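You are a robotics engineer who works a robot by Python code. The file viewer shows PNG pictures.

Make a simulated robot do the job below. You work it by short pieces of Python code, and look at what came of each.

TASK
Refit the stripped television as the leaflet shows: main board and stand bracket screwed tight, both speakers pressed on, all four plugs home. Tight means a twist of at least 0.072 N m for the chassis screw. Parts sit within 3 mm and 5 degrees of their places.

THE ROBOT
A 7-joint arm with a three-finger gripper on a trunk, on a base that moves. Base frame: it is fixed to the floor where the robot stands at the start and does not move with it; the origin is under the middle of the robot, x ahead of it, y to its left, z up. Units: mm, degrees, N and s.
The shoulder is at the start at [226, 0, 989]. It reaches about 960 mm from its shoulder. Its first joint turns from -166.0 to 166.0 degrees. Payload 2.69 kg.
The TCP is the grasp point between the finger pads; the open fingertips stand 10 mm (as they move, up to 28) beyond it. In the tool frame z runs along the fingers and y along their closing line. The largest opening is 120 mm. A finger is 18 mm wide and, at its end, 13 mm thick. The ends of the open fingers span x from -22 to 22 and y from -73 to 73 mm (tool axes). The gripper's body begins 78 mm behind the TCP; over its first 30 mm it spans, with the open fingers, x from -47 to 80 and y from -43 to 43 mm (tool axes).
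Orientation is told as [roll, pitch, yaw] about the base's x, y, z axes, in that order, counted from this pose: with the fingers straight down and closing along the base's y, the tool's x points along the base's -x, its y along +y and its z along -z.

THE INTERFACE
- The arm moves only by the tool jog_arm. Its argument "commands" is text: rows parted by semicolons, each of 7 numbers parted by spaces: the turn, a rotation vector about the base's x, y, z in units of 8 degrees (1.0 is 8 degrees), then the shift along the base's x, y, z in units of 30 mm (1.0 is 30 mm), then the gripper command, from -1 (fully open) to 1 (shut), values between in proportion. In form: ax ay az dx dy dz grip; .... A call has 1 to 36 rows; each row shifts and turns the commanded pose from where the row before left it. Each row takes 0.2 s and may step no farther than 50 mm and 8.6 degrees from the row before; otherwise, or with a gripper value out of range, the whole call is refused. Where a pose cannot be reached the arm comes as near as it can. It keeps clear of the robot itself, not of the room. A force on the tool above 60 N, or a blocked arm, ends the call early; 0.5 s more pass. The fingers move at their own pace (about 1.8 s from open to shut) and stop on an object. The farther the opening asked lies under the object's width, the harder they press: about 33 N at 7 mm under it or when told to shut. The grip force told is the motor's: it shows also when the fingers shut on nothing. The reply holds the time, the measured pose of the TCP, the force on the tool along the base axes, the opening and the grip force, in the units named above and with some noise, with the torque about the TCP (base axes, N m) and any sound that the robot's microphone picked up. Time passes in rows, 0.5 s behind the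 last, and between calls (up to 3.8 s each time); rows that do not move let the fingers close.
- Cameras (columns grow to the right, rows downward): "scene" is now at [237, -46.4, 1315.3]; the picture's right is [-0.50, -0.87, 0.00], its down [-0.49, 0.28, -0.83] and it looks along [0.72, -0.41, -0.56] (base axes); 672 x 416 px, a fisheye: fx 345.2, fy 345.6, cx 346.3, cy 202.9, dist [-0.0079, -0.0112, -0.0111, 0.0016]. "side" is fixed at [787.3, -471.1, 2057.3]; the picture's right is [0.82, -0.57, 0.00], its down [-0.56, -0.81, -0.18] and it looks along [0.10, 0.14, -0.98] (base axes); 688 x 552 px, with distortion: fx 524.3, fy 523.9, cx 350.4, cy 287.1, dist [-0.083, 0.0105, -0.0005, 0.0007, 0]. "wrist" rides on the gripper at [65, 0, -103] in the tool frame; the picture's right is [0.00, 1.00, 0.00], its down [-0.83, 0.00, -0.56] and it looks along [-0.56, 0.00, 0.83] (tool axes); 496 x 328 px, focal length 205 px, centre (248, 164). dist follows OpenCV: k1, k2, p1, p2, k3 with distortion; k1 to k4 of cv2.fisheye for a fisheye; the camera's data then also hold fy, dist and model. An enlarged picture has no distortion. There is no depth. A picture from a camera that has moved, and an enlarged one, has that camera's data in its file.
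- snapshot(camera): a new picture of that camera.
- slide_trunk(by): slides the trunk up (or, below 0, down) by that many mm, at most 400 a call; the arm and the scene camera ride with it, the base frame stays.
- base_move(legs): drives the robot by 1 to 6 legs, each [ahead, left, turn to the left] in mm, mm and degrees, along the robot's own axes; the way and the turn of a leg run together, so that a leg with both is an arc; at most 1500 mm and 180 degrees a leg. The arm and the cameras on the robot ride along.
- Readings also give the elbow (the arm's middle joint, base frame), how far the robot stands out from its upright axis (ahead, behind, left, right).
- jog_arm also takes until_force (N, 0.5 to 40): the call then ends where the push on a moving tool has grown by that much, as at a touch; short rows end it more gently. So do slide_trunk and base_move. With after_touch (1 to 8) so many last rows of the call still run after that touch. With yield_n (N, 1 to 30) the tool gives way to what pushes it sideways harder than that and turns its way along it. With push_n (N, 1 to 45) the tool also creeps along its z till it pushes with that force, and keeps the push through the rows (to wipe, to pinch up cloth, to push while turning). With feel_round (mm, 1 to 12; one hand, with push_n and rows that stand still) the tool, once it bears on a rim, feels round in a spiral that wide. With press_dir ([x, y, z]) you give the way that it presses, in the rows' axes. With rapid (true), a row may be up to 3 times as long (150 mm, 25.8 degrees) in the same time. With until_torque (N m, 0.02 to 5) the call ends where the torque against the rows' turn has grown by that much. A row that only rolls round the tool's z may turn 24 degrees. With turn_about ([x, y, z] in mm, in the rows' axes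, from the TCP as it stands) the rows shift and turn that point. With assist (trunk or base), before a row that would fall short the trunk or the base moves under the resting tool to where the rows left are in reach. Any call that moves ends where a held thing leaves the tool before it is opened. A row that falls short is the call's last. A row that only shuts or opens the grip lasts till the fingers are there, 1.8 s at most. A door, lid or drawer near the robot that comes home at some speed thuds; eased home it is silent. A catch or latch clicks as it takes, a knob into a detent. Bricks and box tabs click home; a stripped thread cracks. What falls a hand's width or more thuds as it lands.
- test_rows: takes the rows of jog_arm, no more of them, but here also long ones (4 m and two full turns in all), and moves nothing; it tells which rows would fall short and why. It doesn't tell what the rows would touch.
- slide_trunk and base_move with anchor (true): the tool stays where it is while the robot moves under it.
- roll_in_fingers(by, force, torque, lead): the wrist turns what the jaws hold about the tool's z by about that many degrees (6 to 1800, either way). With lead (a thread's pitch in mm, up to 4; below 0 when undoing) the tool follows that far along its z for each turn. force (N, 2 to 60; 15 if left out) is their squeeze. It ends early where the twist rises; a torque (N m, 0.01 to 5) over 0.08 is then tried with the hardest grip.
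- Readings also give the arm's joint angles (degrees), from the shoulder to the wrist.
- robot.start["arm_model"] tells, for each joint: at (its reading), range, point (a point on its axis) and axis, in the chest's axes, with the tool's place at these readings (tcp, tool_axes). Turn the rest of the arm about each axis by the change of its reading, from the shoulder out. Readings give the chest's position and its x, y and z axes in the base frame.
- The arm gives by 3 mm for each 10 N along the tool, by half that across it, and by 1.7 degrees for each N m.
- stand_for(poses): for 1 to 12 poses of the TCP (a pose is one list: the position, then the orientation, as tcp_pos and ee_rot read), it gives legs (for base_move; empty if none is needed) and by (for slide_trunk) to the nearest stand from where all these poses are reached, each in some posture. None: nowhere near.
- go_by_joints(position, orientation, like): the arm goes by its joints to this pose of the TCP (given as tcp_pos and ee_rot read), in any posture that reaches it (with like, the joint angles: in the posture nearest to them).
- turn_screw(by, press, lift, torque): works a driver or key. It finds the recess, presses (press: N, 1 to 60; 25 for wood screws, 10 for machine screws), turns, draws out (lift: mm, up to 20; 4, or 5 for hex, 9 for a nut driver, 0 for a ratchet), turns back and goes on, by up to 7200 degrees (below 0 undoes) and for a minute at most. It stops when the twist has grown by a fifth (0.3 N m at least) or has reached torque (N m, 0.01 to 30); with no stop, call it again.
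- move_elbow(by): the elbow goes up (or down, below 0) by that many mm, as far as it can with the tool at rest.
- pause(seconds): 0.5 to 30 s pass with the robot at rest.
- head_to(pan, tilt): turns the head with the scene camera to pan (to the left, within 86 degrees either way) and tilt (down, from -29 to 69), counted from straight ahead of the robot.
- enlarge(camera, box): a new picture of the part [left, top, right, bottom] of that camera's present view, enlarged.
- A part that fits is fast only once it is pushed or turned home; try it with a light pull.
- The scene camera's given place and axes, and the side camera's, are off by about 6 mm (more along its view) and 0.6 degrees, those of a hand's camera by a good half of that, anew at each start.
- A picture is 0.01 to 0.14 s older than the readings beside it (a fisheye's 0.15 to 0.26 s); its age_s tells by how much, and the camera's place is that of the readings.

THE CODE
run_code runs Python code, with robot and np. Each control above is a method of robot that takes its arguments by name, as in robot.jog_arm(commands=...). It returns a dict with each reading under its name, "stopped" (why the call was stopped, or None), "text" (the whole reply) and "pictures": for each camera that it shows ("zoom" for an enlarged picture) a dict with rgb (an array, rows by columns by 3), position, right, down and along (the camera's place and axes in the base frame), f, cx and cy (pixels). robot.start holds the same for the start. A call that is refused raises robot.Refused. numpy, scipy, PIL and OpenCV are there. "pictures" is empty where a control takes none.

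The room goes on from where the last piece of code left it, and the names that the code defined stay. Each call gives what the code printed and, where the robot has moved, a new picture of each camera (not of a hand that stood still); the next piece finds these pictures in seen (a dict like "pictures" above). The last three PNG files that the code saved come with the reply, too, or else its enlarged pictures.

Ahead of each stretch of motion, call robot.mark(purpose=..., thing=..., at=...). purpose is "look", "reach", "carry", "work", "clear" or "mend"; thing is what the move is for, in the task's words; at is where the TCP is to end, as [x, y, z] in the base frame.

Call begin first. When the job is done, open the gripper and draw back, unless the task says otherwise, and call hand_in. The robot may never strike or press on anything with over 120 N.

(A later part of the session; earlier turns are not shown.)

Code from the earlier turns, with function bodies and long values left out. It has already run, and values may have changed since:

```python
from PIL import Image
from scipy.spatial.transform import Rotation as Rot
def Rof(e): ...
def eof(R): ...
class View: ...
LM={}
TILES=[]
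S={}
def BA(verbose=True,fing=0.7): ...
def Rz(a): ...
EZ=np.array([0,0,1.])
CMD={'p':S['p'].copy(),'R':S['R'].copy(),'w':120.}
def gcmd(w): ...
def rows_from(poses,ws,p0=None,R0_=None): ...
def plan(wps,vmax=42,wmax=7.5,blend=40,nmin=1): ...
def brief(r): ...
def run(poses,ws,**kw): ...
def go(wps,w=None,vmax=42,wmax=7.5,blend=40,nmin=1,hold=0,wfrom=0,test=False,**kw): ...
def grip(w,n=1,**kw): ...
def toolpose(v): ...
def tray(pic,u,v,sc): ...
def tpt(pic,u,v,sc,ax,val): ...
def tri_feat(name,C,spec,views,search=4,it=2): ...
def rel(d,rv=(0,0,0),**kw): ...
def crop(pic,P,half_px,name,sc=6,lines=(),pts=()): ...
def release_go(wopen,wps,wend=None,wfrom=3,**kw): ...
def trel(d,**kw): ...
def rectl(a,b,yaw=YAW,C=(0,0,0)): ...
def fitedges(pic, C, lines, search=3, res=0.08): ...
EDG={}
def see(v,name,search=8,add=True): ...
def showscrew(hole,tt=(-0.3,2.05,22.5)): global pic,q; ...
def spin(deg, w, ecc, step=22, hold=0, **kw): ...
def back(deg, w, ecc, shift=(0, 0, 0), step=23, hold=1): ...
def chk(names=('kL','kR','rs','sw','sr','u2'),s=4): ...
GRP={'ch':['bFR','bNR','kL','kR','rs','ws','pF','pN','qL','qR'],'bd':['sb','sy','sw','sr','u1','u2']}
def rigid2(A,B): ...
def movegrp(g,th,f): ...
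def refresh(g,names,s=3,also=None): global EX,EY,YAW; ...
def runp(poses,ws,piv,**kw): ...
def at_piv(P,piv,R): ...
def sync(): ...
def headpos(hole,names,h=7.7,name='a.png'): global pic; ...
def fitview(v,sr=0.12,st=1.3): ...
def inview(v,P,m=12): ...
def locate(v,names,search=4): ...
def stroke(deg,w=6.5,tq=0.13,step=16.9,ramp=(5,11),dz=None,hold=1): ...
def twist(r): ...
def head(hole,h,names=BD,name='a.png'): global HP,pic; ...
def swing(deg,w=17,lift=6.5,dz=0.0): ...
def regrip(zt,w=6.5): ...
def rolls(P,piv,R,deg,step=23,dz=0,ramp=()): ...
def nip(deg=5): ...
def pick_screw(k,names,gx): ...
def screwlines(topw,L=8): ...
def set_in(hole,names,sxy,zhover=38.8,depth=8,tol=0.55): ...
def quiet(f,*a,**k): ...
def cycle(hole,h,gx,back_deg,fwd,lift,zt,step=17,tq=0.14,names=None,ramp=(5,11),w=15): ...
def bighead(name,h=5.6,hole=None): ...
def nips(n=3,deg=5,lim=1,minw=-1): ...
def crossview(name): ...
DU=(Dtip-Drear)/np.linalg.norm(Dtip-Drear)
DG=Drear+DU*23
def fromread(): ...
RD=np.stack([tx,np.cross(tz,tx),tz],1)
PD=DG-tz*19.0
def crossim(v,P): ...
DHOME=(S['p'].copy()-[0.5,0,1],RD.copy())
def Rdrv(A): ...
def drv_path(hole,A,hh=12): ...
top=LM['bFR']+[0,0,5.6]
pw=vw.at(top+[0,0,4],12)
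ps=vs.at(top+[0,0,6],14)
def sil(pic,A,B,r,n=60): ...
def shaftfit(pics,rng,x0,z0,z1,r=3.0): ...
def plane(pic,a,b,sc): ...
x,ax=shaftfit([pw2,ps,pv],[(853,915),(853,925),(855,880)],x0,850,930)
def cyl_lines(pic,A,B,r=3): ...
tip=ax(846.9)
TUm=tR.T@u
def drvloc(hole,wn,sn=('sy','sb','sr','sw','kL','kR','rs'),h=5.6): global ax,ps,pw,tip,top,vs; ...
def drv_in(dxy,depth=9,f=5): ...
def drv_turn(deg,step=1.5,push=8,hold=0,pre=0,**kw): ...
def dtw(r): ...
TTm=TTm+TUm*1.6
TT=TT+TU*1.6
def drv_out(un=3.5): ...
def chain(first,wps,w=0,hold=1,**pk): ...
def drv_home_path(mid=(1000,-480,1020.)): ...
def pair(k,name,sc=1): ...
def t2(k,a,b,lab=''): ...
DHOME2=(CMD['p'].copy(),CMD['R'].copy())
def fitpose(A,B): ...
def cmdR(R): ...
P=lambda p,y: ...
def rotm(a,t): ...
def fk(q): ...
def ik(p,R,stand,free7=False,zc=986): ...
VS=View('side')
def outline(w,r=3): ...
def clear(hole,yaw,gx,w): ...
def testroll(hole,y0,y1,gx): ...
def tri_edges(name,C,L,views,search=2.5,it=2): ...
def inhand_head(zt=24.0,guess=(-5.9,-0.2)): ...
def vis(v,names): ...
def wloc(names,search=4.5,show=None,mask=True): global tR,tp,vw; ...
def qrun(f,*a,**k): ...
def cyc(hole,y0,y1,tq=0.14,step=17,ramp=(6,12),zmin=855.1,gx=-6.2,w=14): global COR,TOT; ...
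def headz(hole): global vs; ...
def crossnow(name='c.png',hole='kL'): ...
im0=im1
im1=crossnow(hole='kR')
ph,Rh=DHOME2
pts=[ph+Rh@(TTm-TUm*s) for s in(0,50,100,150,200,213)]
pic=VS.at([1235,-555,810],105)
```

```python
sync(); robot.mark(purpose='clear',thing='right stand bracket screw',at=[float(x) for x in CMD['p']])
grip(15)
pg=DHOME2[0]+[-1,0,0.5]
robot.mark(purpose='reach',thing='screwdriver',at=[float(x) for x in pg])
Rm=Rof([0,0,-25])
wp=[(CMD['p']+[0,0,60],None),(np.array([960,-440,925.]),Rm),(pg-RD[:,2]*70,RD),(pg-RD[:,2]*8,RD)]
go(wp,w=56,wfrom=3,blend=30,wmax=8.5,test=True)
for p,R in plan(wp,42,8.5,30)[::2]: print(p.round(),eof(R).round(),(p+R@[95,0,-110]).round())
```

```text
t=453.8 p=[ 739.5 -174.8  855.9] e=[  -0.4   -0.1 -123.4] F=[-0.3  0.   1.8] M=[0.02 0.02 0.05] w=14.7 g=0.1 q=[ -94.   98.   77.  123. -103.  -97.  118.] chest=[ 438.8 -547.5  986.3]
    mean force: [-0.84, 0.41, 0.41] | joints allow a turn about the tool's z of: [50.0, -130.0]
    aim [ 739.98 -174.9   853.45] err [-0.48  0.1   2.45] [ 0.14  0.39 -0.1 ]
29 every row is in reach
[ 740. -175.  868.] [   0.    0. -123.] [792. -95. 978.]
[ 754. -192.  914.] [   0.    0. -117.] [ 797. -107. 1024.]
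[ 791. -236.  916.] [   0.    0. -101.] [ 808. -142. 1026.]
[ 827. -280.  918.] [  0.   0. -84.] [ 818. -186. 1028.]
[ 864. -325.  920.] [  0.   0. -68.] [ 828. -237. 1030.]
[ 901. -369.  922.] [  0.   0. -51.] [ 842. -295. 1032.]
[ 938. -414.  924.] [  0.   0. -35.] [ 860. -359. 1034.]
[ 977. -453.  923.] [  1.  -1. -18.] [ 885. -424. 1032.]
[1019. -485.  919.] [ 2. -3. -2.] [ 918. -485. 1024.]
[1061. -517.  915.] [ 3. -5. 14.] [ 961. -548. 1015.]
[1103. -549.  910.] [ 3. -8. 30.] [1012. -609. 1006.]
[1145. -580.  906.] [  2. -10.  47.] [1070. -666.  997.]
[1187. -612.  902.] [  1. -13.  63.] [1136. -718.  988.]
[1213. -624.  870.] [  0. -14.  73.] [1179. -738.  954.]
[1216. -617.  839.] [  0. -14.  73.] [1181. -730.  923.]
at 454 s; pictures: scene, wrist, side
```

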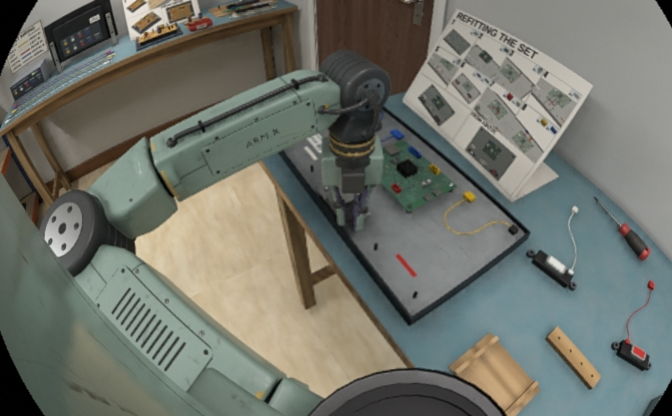

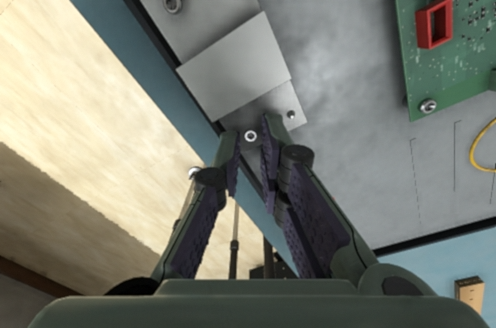

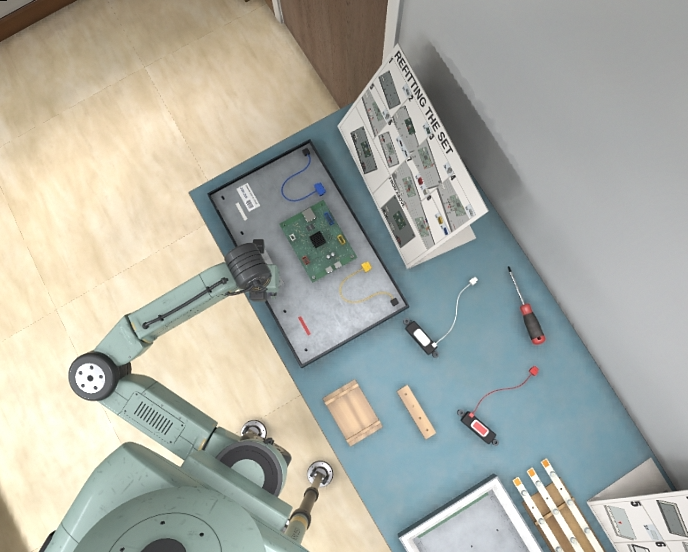

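```python
r=go(wp,w=56,wfrom=3,blend=30,wmax=8.5,hold=1)
vw=View('wrist'); tp,tR=toolpose(vw); print(tp,eof(tR))
vw.full().save('a.png',2,pts=pts+[LM['w2'],LM['w1'],LM['sy']])
```

```text
t=460.0 p=[1213.9 -616.4  838.3] e=[ -0.1 -13.5  72.7] F=[-0.2  0.5  0.6] M=[-0.01  0.01  0.01] w=55.6 g=0.1 q=[  17.  102.  102.   44.  -94.  -94. -107.] chest=[ 439.3 -548.5  987.5]
    joints allow a turn about the tool's z of: [280.0, -60.0]
    aim [1215.55 -617.11  838.97] err [-1.65  0.71 -0.67] [-0.2  -0.04 -0.42]
[1214.68 -615.45  838.12] [ -0.16 -13.5   73.01]
at 460 s; pictures: scene, wrist, side, a.png
```

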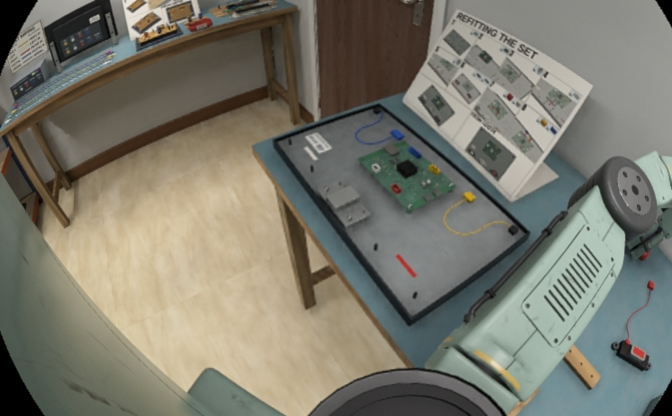

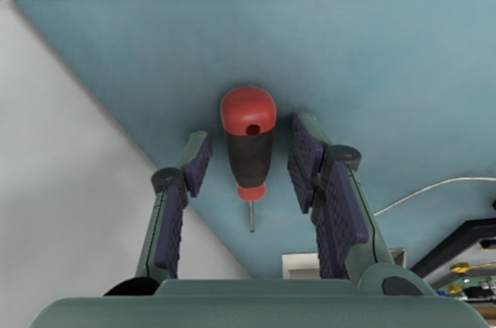

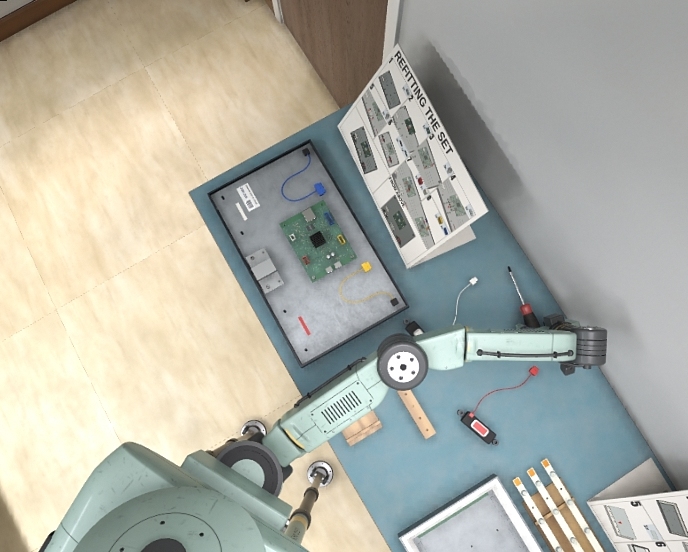

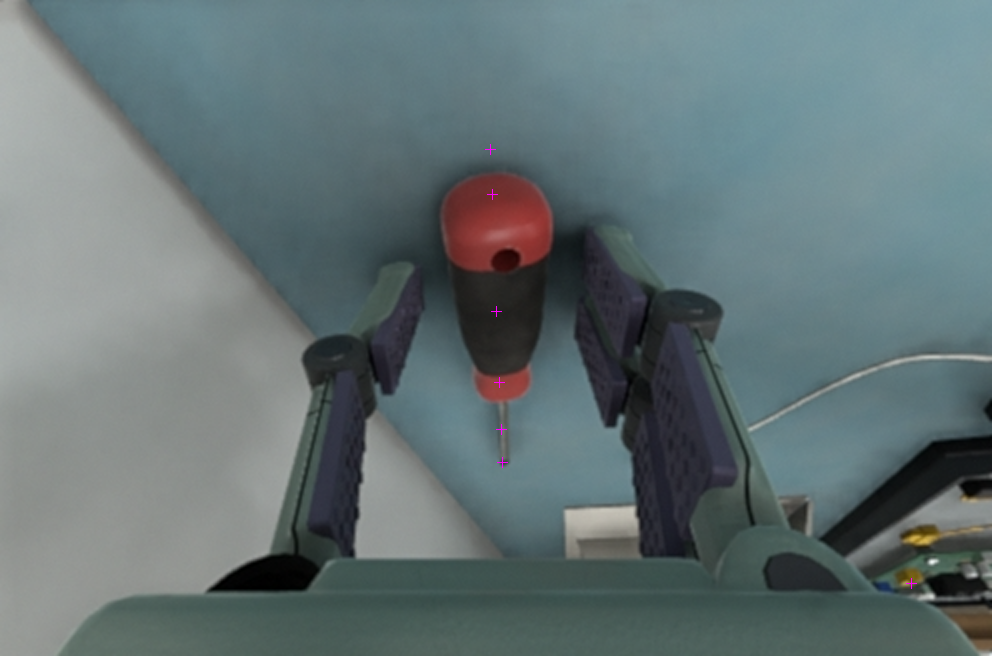

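```python
p1=CMD['p']+CMD['R']@[0,-1.4,5.5]
r=run([((CMD['p']+p1)/2,CMD['R']),(p1,CMD['R']),(p1,CMD['R'])],[56,56,0])
DHOME3=(CMD['p'].copy(),CMD['R'].copy(),S['p'].copy())
vw=View('wrist'); vw.full().save('a.png',2)
vs=View('scene'); locate(vs,['sy','sb','sr','sw','rs','ws','u1','u2']); 
EDG['rT']=EDG['nT']; LM['rT']=tri_edges('rT',LM['kR']+[0,0,5.9],EDG['nT'],[vs,VS],1.0); GRP['ch'].append('rT'); tri_edges('lT',LM['lT'],EDG['nT'],[vs,VS],1.0); TILES.clear()
for k in ['ws','rs','sw','sr','sb']: print(k,(see(VS,k,3,False)-LM[k])[:2],end='; ')
TILES.clear(); print()
def drv_path(hole,A,hh=8):
    ph,R=at_piv(LM[hole]+[0,0,5.8+hh],TT,Rdrv(A))
    Rm=Rot.from_rotvec(Rot.from_matrix(R@CMD['R'].T).as_rotvec()*0.42).as_matrix()@CMD['R']
    return [(CMD['p']+[-14,0,70],None),(np.array([980,-470,1025.]),Rm),(ph+[0,0,45],R),(ph,R)]
for h,A in[('kR',-7),('kR',-25),('kL',-49),('kL',-60),('kL',-70)]:
    print(h,A,end=' '); go(drv_path(h,A),blend=40,test=True)
```

```text
t=461.8 p=[1216.9 -617.4  834.4] e=[  0.  -13.6  73.1] F=[-0.8  0.3  0.3] M=[ 0.04  0.01 -0.01] w=33.5 g=32.5 q=[  18.  101.  102.   44.  -93.  -94. -107.] chest=[ 439.3 -548.5  987.5]
    joints allow a turn about the tool's z of: [280.0, -60.0]
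    aim [1217.27 -616.27  833.63] err [-0.37 -1.13  0.77] [-0.08  0.02  0.01]
view scene 233 d [ 0.01 -0.06 -0.01  2.1   0.44  0.31] {'sy': 0.04, 'sb': 0.03, 'sr': 0.13, 'sw': 0.02, 'rs': 0.04, 'ws': 0.04, 'u1': 0.08, 'u2': 0.08} of 8
rT [ 742.6 -169.4  830.2] [0.01 0.01]
lT [749.06 -87.68 830.16] [0.03 0.03]
ws [-0.04  0.03]; rs [0.01 0.02]; sw [-0.06  0.11]; sr [-0.05  0.13]; sb [0.   0.12]; 
kR -7 22 every row is in reach
kR -25 22 every row is in reach
kL -49 23 every row is in reach
kL -60 23 every row is in reach
kL -70 23 would fall short: row 20, 21 (row 20: joint 5, 6 at its end (1 is at the shoulder); short by 11.0 mm and 1.0 degrees; no clear posture reaches the last pose from here; it does with the base 71.0 mm ahead and 71.0 to the left; it does with the tool turned by [1.0, -4.0, 14.0] degrees about the base axes; with assist the robot looks for a place from which the rows are in reach)
at 462 s; pictures: scene, wrist, side, a.png
```

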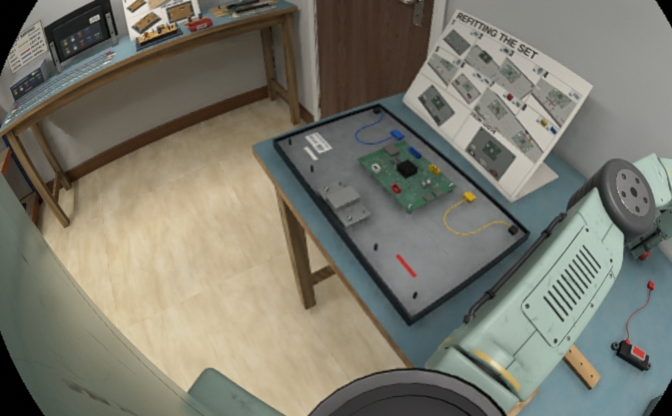

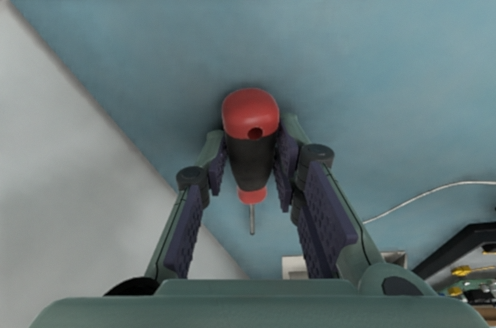

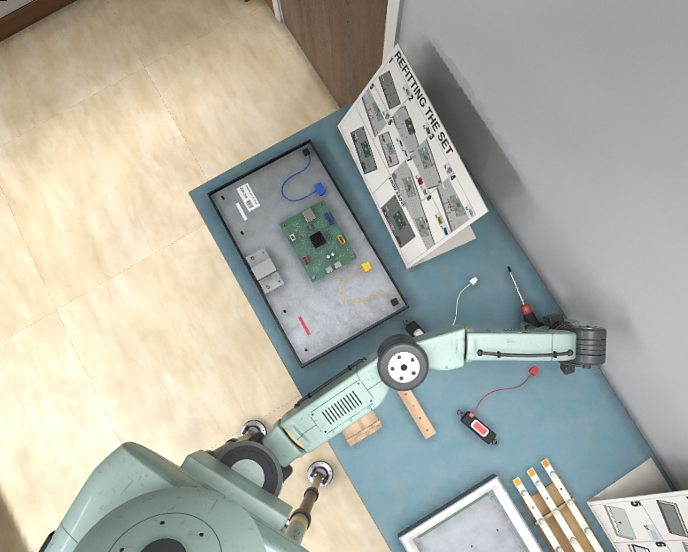

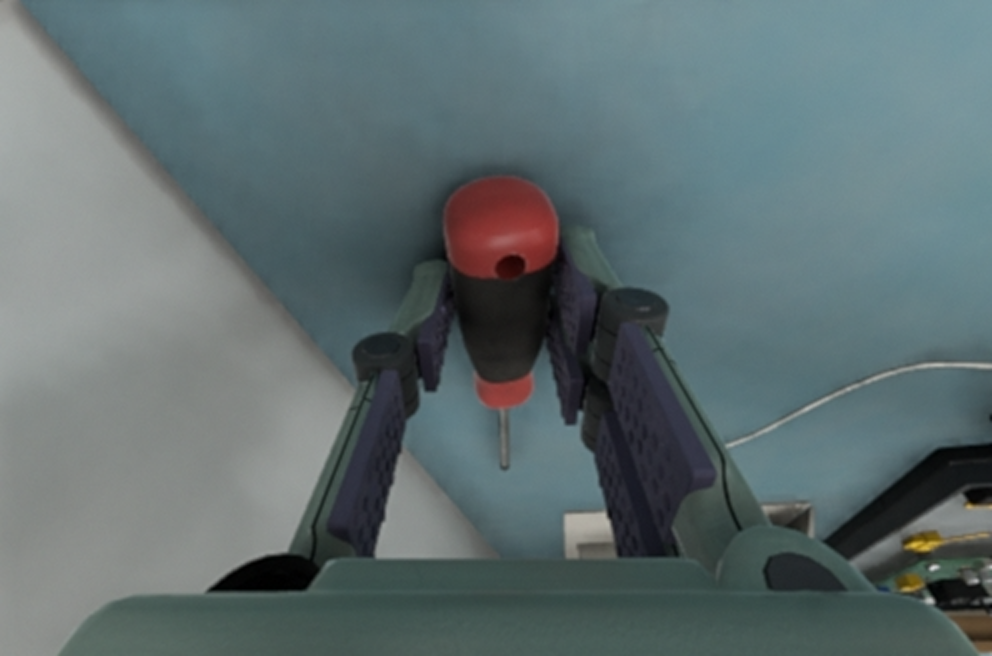

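```python
TTm=TTm+[0.4,0.6,1.4]; TT=TTm.copy(); TU=TUm.copy()
wp=drv_path('kR',-7,8)
robot.mark(purpose='carry',thing='screwdriver to the right stand bracket screw',at=[float(x) for x in wp[-1][0]])
r=go(wp,blend=40,hold=1)
def drvloc(hole,wn,sn=('sy','sb','sr','sw','u1','u2','rs','w1'),sc=7,hp=50):
    global vs,tip,ax,top,ps,pw
    top=LM[{'kL':'lT','kR':'rT'}[hole]]
    vs=View('scene'); locate(vs,sn,4); wloc(wn,4); TILES.clear()
    t0=tp+tR@TTm; u=tR@TUm; f=lambda z:t0+u*(z-t0[2])/u[2]; z0=t0[2]
    ps=vs.at(t0+[0,0,20],14); pw=vw.at(t0+[0,0,25],35)
    x,ax=shaftfit([pw,ps],[(z0+14,z0+68),(z0+14,z0+78)],[*f(z0)[:2],*f(z0+80)[:2]],z0,z0+80)
    tip=ax(z0); print('tip by wrist pose',t0-top,'by fit',tip-top,'lean',np.degrees((x[2:]-x[:2])/80))
    crop(ps,(top+tip)/2+[0,0,3],hp,'b.png',sc,lines=cyl_lines(ps,ax(z0+3),ax(z0+80)),pts=[tip,top])
    vw.at(top+[0,0,2],10).save('a.png',1.6,pts=[tip,top],lines=cyl_lines(pw,ax(z0+12),ax(z0+80)))
drvloc('kR',['sr','u1','u2','nT','rT','lT'],sc=5,hp=70)
```

```text
t=466.6 p=[ 723.2 -166.4 1006.8] e=[ -4.   73.  169.3] F=[ 0.2 -0.1 -0.9] M=[ 0.01  0.02 -0.01] w=33.5 g=32.6 q=[-113.   54.   48.  128. -114.  -75. -157.] chest=[ 439.4 -548.4  987.2]
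    joints allow a turn about the tool's z of: [330.0, -10.0]
    aim [ 723.26 -166.22 1006.94] err [-0.06 -0.18 -0.14] [ 0.25 -0.19  0.4 ]
view scene 234 d [ 0.07 -0.06 -0.02  2.38  0.18 -0.54] {'sy': 0.03, 'sb': 0.03, 'sr': 0.14, 'sw': 0.05, 'u1': 0.15, 'u2': 0.13, 'rs': 0.07, 'w1': 0.09} of 8
view wrist 235 d [-0.05 -0.17  1.08 -2.79  0.18  2.72] {'u2': 0.31, 'nT': 0.34, 'rT': 0.03} of 6
tool [ 720.26 -165.46 1009.12] [ -3.17  73.16 171.35] cmd-tool [ 2.99 -0.76 -2.18]
tip by wrist pose [-1.99  1.29  9.96] by fit [2.55 0.72 9.96] lean [-4.51  0.65]
at 467 s; pictures: scene, wrist, side, b.png, a.png
```

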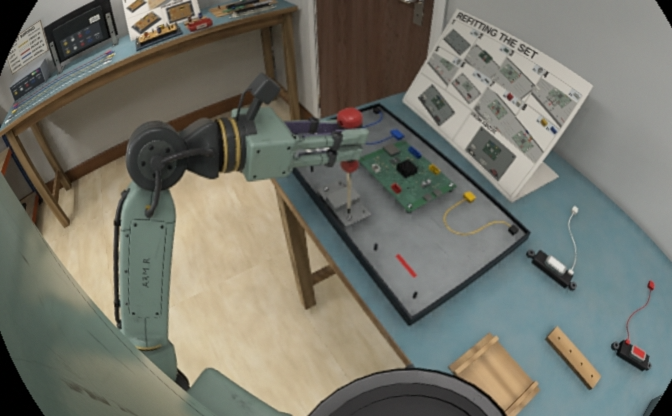

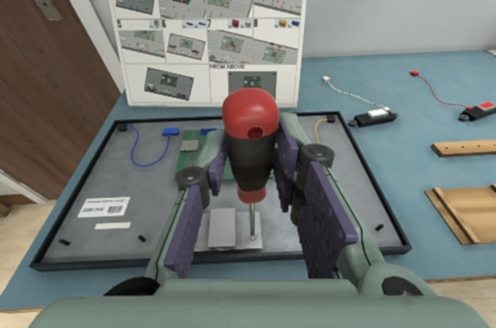

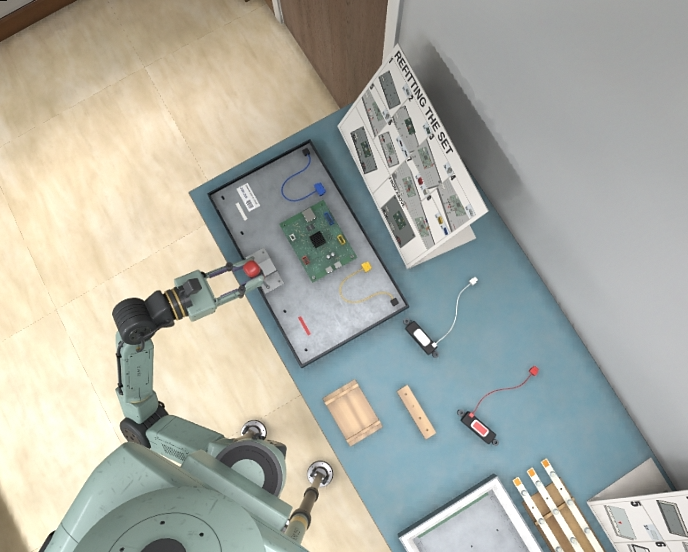

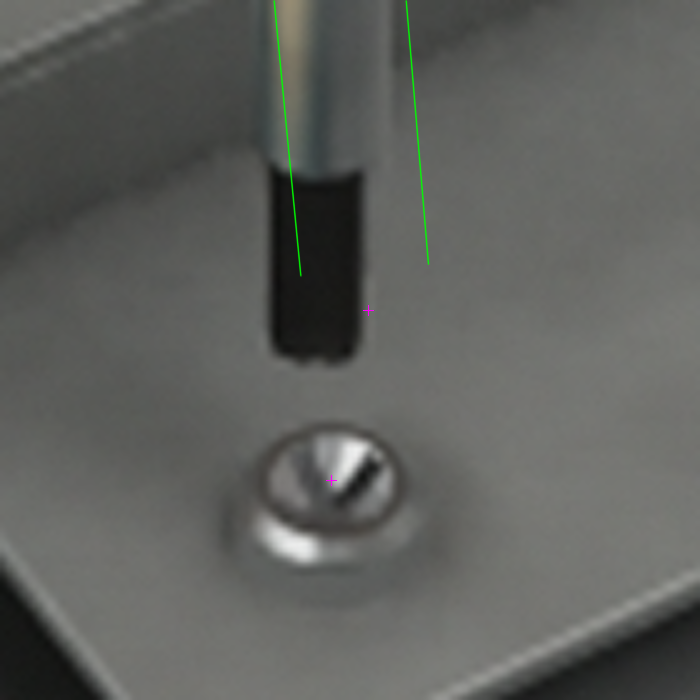

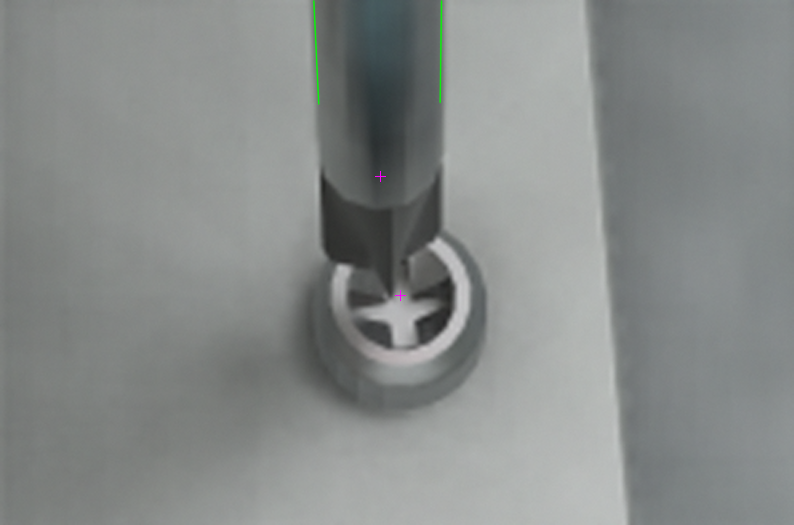

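```python
vw.d[:]=0; locate(vw,['ws','w1','w2','r1','rT'],4); tp,tR=toolpose(vw); TILES.clear()
q=crop(ps,(top+tip)/2+[0,0,3],70,'b.png',5)
t0=tp+tR@TTm; print('by wrist pose',t0-top)
pw1=vw.at(top+[0,0,2],10); pw1.save('a.png',1.6,pts=[t0,top],lines=cyl_lines(pw1,t0-tR@TUm*12,t0-tR@TUm*80))
o,d=q.ray(316,346,5); ow=vw.pose()[0]; n=np.cross(t0-ow,tR@TUm); n/=np.linalg.norm(n); tipm=o+d*((t0-o)@n)/(d@n); print('tip',tipm-top)
q.save('b.png',5,pts=[t0,top])
```

```text
view wrist 235 d [ 0.04 -0.01  0.01 -0.98  1.51  0.53] {'ws': 0.08, 'w1': 0.09, 'w2': 0.02, 'r1': 0.09, 'rT': 0.06} of 5
by wrist pose [-1.08  1.16  7.48]
tip [-0.25  1.06  8.98]
at 467 s; pictures: a.png, b.png
```

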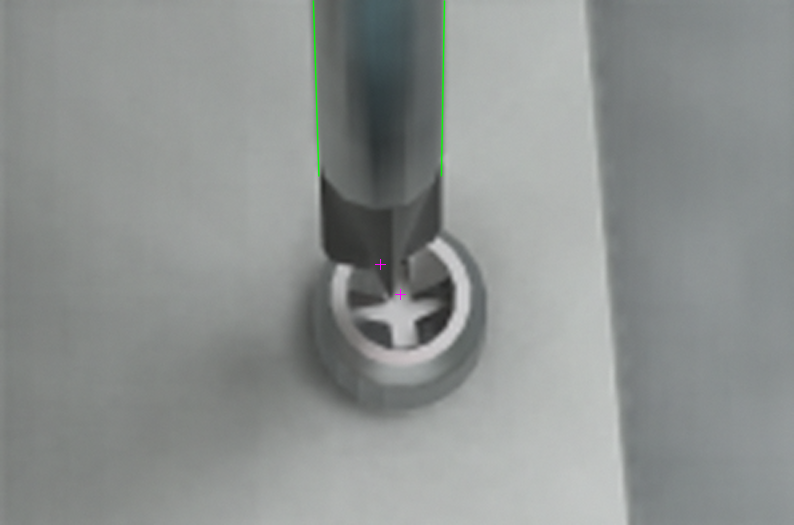

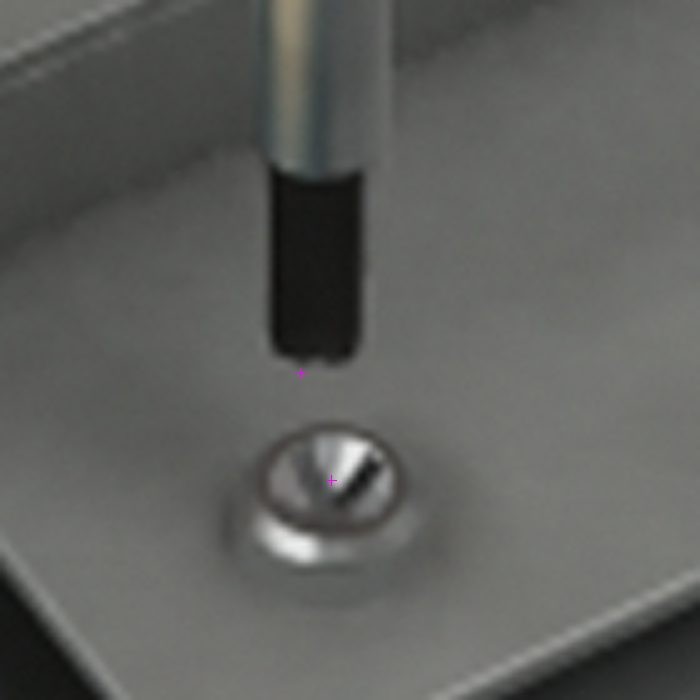

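```python
TTm=tR.T@(tipm-[0,0,0.6]-tp); TT=TTm.copy(); tip=tp+tR@TTm
robot.mark(purpose='work',thing='right stand bracket screw, tighten with the screwdriver',at=[float(x) for x in CMD['p']+top-tip-[0,0,2]])
def drvloc2(hole,wn=('ws','w1','w2','r1','rs','sr','sy'),sn=('sy','sb','sr','sw','u1','u2','rs','w1')):
    global vs,tip,top
    top=LM[{'kL':'lT','kR':'rT'}[hole]]
    vs=View('scene'); locate(vs,sn,4); wloc(wn,4); TILES.clear(); tip=tp+tR@TTm; print('tip',tip-top,'lean',np.degrees(-(tR@TUm)[:2]))
    crop(vs.at(tip,14),top+[0,0,3],50,'b.png',5,pts=[tip,top]); vw.at(top+[0,0,2],10).save('a.png',1.3,pts=[tip,top])
r=rel(top+[0,0,1.8]-tip,vmax=6,hold=1)
drvloc2('kR',('ws','w1','w2','r1'))
```

```text
t=467.4 p=[ 722.3 -167.5 1002.1] e=[ -4.3  73.  169.2] F=[-0.2 -0.1 -0.2] M=[-0.01  0.01 -0.01] w=33.5 g=33.1 q=[-114.   54.   49.  129. -114.  -76. -156.] chest=[ 439.4 -548.4  987.1]
    joints allow a turn about the tool's z of: [330.0, -10.0]
    aim [ 723.5  -167.28 1000.36] err [-1.2  -0.22  1.74] [ 0.33 -0.21  0.59]
view scene 236 d [ 0.08 -0.07 -0.01  2.16  0.05 -0.31] {'sy': 0.05, 'sb': 0.04, 'sr': 0.12, 'sw': 0.03, 'u1': 0.17, 'u2': 0.13, 'rs': 0.1, 'w1': 0.09} of 8
view wrist 237 d [ 0.06 -0.02  0.07 -3.05  0.16  1.08] {'ws': 0.04, 'w1': 0.08, 'w2': 0.02, 'r1': 0.06} of 4
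tool [ 721.04 -166.46 1001.08] [ -3.7   72.86 169.76] cmd-tool [ 2.46 -0.82 -0.73]
tip [-1.23  0.39  2.73] lean [-0.04 -0.18]
at 467 s; pictures: scene, wrist, side, b.png, a.png
```

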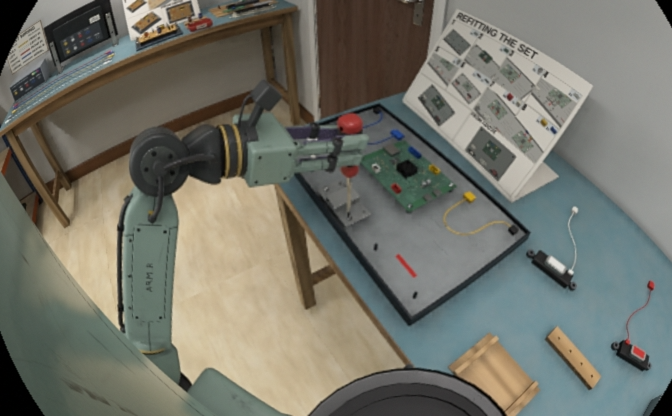

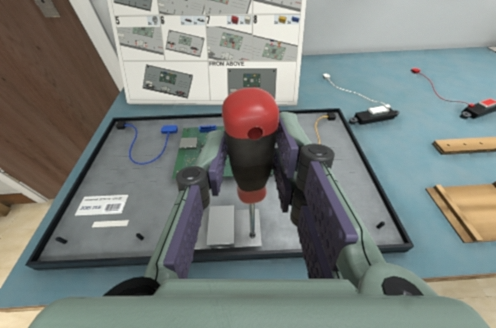

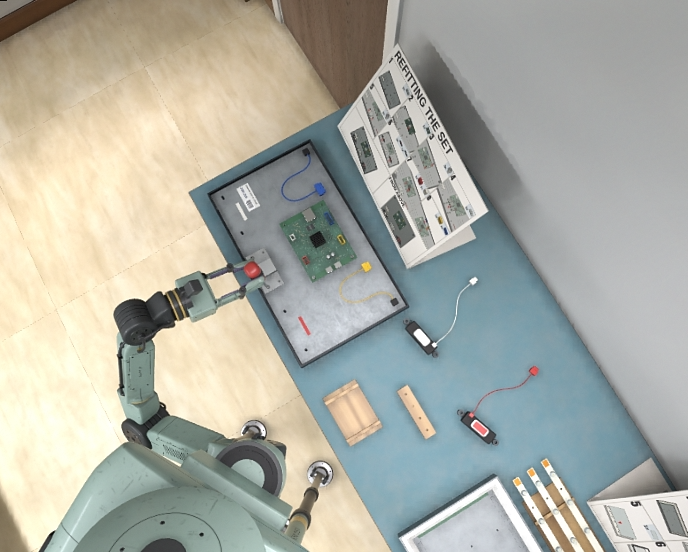

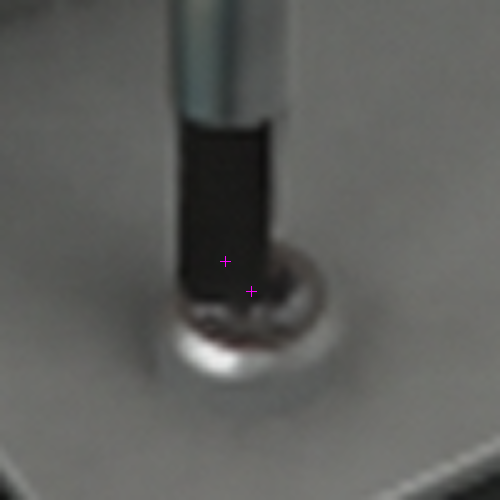

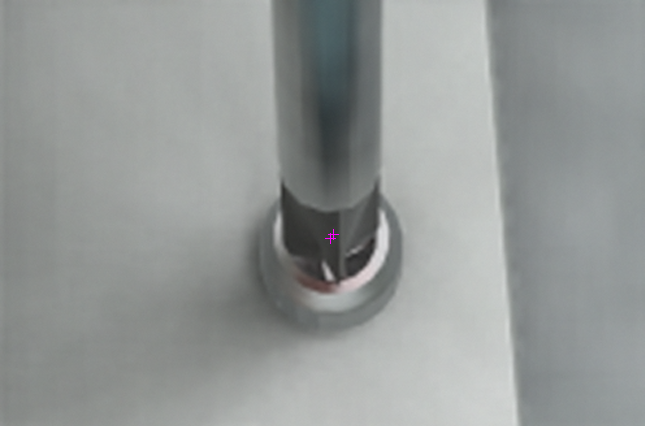

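```python
def drv_in(dxy,depth=8,f=5):
    p1=CMD['p']+[dxy[0],dxy[1],0]
    poses=[(p1-EZ*0.9*i,CMD['R']) for i in range(int(depth/0.9)+1)]
    r=run(poses,[0]*len(poses),until_force=f); print('twist',dtw(r)); return r
z0=S['p'][2]
r=drv_in([1.2,-0.3])
print('sank',z0-S['p'][2]); drvloc2('kR',('ws','w1','w2','r1'))
if tip[2]-top[2]<-0.2:
    r=drv_turn(7.5,1.5,pre=2); drvloc2('kR',('ws','w1','w2','r1'))
```

```text
t=469.4 p=[ 722.9 -167.  1000.2] e=[ -4.1  73.  169.3] F=[ 0.7 -0.8  0.4] M=[ 0.01 -0.07 -0.03] w=33.5 g=32.8 q=[-114.   53.   49.  129. -113.  -76. -156.] chest=[ 439.3 -548.5  987.1]
    joints allow a turn about the tool's z of: [330.0, -10.0] | stopped in row 7: the force on the tool changed by as much as was asked; the commanded pose now lies on the row's line, as far along as the tool got
    aim [ 724.7  -167.58  993.16] err [-1.8   0.58  7.04] [ 0.27 -0.2   0.5 ]
twist -0.014988918232441284
sank 1.8999999999999773
view scene 238 d [ 0.06 -0.06 -0.03  2.34  0.29 -0.37] {'sy': 0.04, 'sb': 0.03, 'sr': 0.13, 'sw': 0.04, 'u1': 0.16, 'u2': 0.12, 'rs': 0.08, 'w1': 0.09} of 8
view wrist 239 d [ 0.09  0.01 -0.03 -1.99  0.28  0.04] {'ws': 0.03, 'w1': 0.07, 'w2': 0.05, 'r1': 0.06} of 4
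tool [ 722.16 -166.46  997.99] [ -3.52  72.97 169.92] cmd-tool [ 0.74 -0.54  2.21]
tip [ 0.17  0.18 -0.33] lean [-0.14 -0.11]
t=471.1 p=[ 722.6 -163.9  998.9] e=[ -3.4  73.4 162.5] F=[-1.1 -1.2  8.8] M=[-0.11 -0.05  0.03] w=33.5 g=32.9 q=[-110.   54.   48.  123. -119.  -80. -150.] chest=[ 439.  -548.7  987.3]
    joints allow a turn about the tool's z of: [330.0, -30.0]
   A -14.0 twist 0.062
view scene 240 d [ 0.06 -0.06 -0.03  2.36  0.23 -0.37] {'sy': 0.03, 'sb': 0.05, 'sr': 0.12, 'sw': 0.03, 'u1': 0.16, 'u2': 0.12, 'rs': 0.1, 'w1': 0.09} of 8
view wrist 241 d [ 0.05  0.07  0.32 -1.46  0.94  0.29] {'ws': 0.01, 'r1': 0.0} of 4
tool [ 722.28 -162.25  997.97] [ -2.53  73.31 163.68] cmd-tool [ 0.32 -1.65  0.93]
tip [ 0.49  0.74 -0.22] lean [-0.39  0.28]
at 471 s; pictures: scene, wrist, side, b.png, a.png
```

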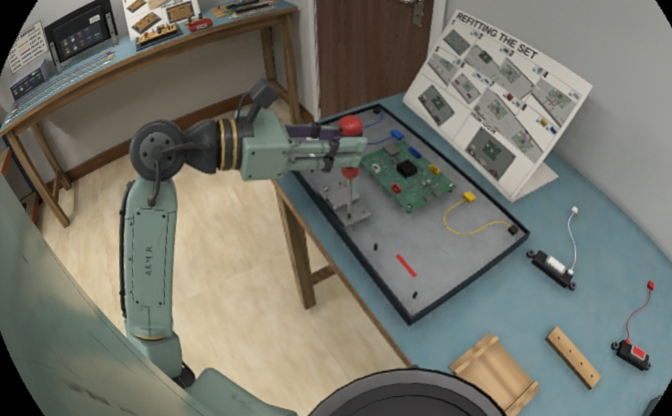

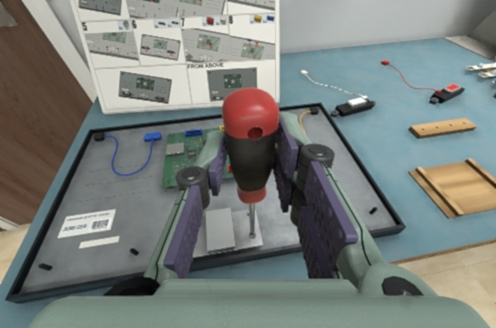

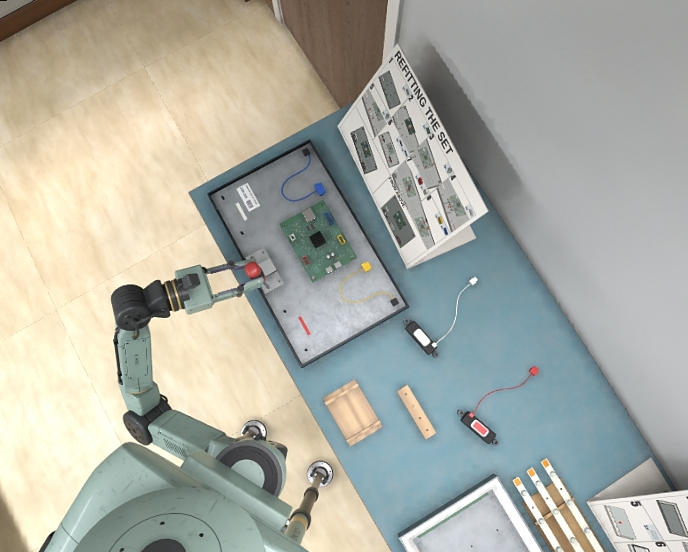

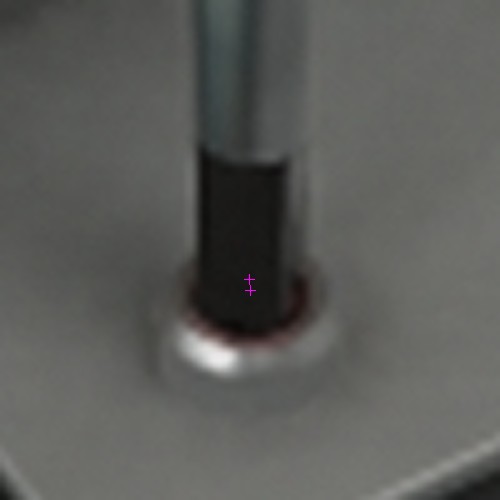

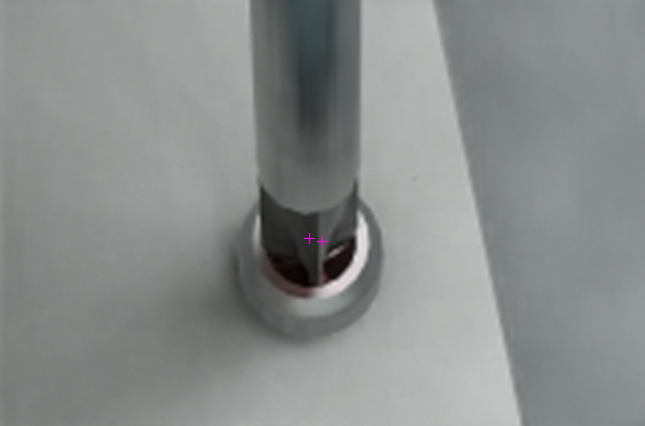

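```python
def drv_nips(n=4,deg=3,lim=0.155):
    for i in range(n):
        r=drv_turn(deg,1.5)
        if dtw(r)>lim or r['stopped']: break
drv_nips()
vw=View('wrist'); vw.at(top+[0,0,2],10).save('a.png',1.3)
```

```text
t=471.9 p=[ 723.1 -162.9  999.5] e=[ -2.9  73.4 160.2] F=[-0.6 -1.2  9.5] M=[-0.2  -0.04  0.14] w=33.5 g=32.8 q=[-109.   54.   48.  121. -121.  -81. -148.] chest=[ 439.  -548.8  987.3]
    joints allow a turn about the tool's z of: [330.0, -30.0]
   A -16.8 twist 0.169
at 472 s; pictures: scene, wrist, side, a.png
```

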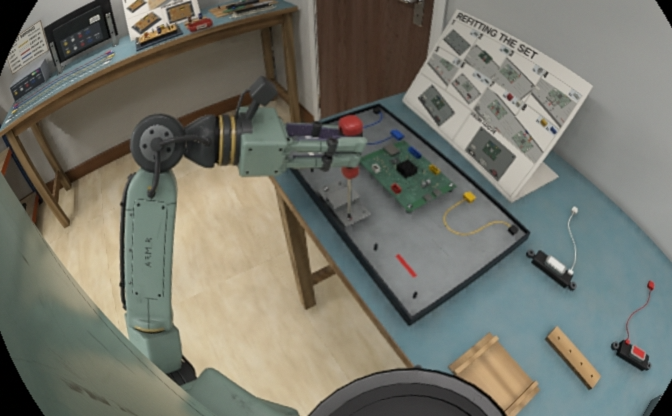

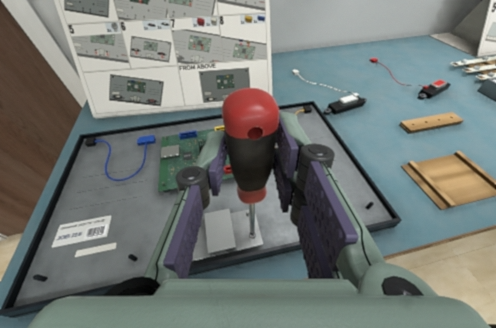

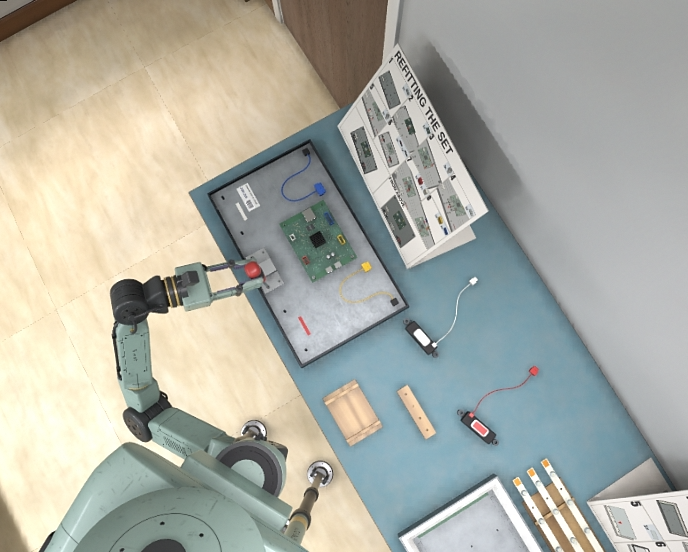

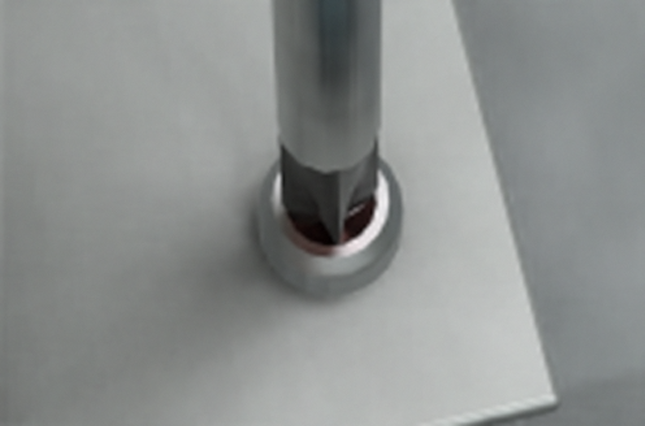

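```python
TTm=TTm+TUm*1.4; TT=TTm.copy()
f=drv_out(3); tgt=at_piv(LM['lT']+[0,0,7],TT,Rdrv(-49.5))
poses=chain(f,[(f[-1][0]+EZ*27,None),(tgt[0]+EZ*20,tgt[1]),tgt],vmax=30,wmax=7.5,blend=8)
robot.mark(purpose='carry',thing='screwdriver to the left stand bracket screw',at=[float(x) for x in tgt[0]])
r=runp(poses,[0]*len(poses),TT)
drvloc2('kL',('w1','w2','r1','rs','sw','sb','lT'),('sy','sr','u1','u2','rs','w1','rT'))
```

```text
t=474.5 p=[ 737.2  -71.6 1004.9] e=[ -4.2  72.5 125.8] F=[ 0.1  0.5 -0.9] M=[ 0.03 -0.01  0.  ] w=33.5 g=32.5 q=[ -84.   71.   45.   75. -136. -111. -119.] chest=[ 438.1 -548.7  987.6]
    joints allow a turn about the tool's z of: [290.0, -70.0]
view scene 243 d [ 0.09 -0.07 -0.03  2.19  0.12 -0.39] {'sy': 0.03, 'sr': 0.14, 'u1': 0.13, 'u2': 0.12, 'rs': 0.08, 'w1': 0.07, 'rT': 0.03} of 7
view wrist 244 d [ 0.07  0.   -0.02 -0.08  0.81  0.59] {'w1': 0.11, 'w2': 0.15, 'r1': 0.07, 'rs': 0.22, 'sb': 0.06, 'lT': 0.12} of 7
tool [ 736.88  -69.9  1004.83] [ -3.65  72.38 126.43] cmd-tool [-0.47 -1.8   1.91]
tip [-0.02  3.16  4.94] lean [ 0.14 -0.48]
at 474 s; pictures: scene, wrist, side, b.png, a.png
```

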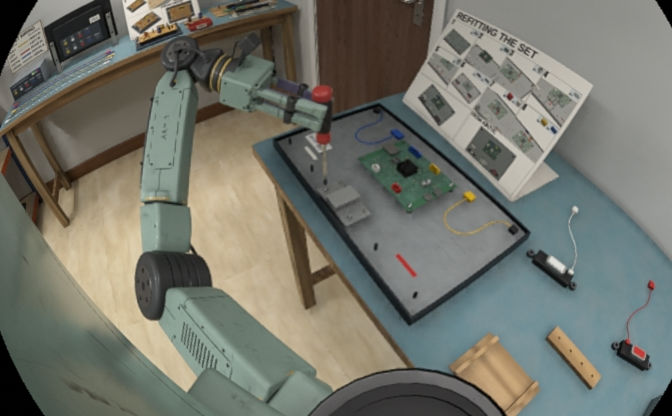

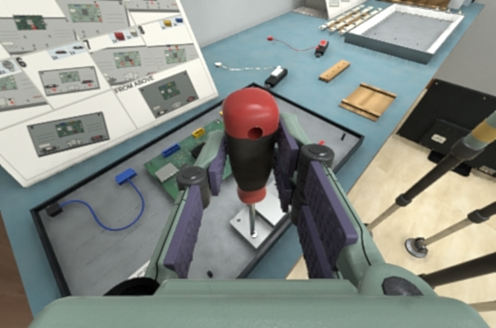

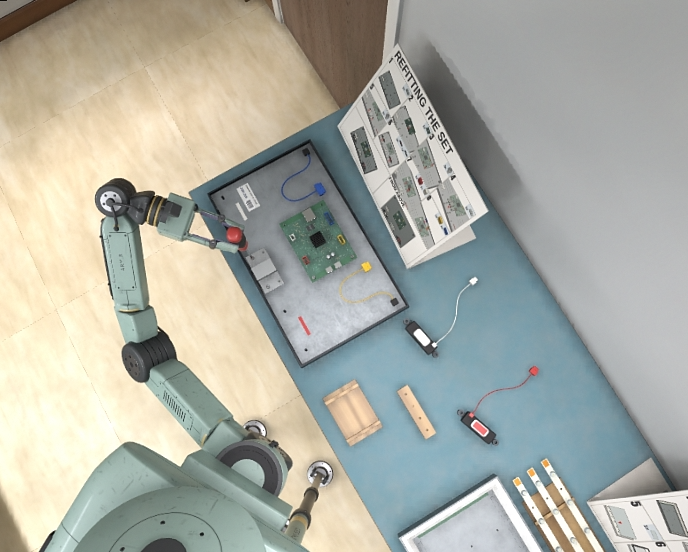

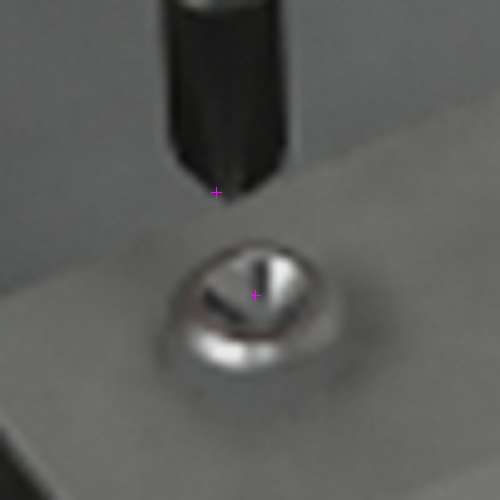

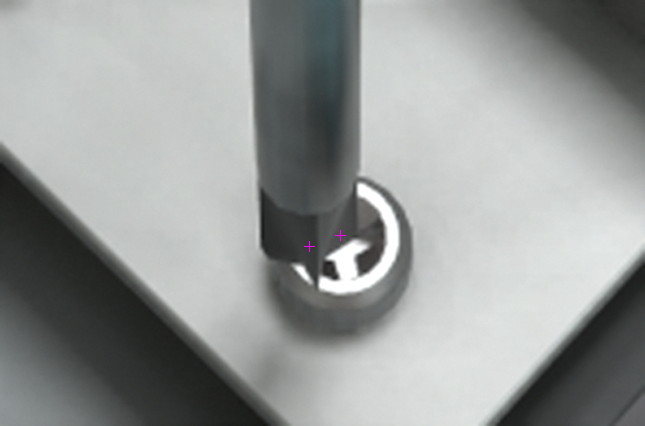

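```python
robot.mark(purpose='work',thing='left stand bracket screw, tighten with the screwdriver',at=[float(x) for x in CMD['p']+[-0.5,-2.8,-7]])
TTm=TTm+tR.T@np.array([0.45,-0.45,0]); TT=TTm.copy()
r=rel([-0.45,-2.75,-3.0],vmax=6,hold=1)
LN=(('w1','w2','r1','rs','sb'),('sy','sr','u1','u2','rs','w1','rT'))
drvloc2('kL',*LN)
P0=CMD['p']+CMD['R']@TT; poses=[at_piv(P0,TT,Rz(-2*(i+1))@CMD['R']) for i in range(12)]
print(robot.test_rows(commands=rows_from(poses,[0]*12))['text'])
```

```text
t=475.3 p=[ 737.9  -74.2 1001.4] e=[ -4.1  72.4 126.1] F=[ 0.2  0.2 -1.3] M=[-0.02 -0.01  0.01] w=33.5 g=32.7 q=[ -85.   70.   45.   76. -136. -111. -119.] chest=[ 438.1 -548.7  987.6]
    joints allow a turn about the tool's z of: [290.0, -70.0]
    aim [ 735.96  -74.44 1003.73] err [ 1.94  0.24 -2.33] [ 0.55  0.02 -0.21]
view scene 245 d [ 0.1  -0.07 -0.03  2.27 -0.05 -0.31] {'sy': 0.03, 'sr': 0.15, 'u1': 0.13, 'u2': 0.14, 'rs': 0.09, 'w1': 0.07, 'rT': 0.03} of 7
view wrist 246 d [ 0.11 -0.08  0.06 -0.57  1.51  0.22] {'w1': 0.09, 'w2': 0.2, 'r1': 0.16, 'rs': 0.09, 'sb': 0.09} of 5
tool [ 736.15  -72.9  1000.83] [ -3.56  72.36 126.62] cmd-tool [-0.19 -1.54  2.91]
tip [-0.37 -0.28  0.93] lean [ 0.17 -0.48]
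every row is in reach
at 475 s; pictures: scene, wrist, side, b.png, a.png
```

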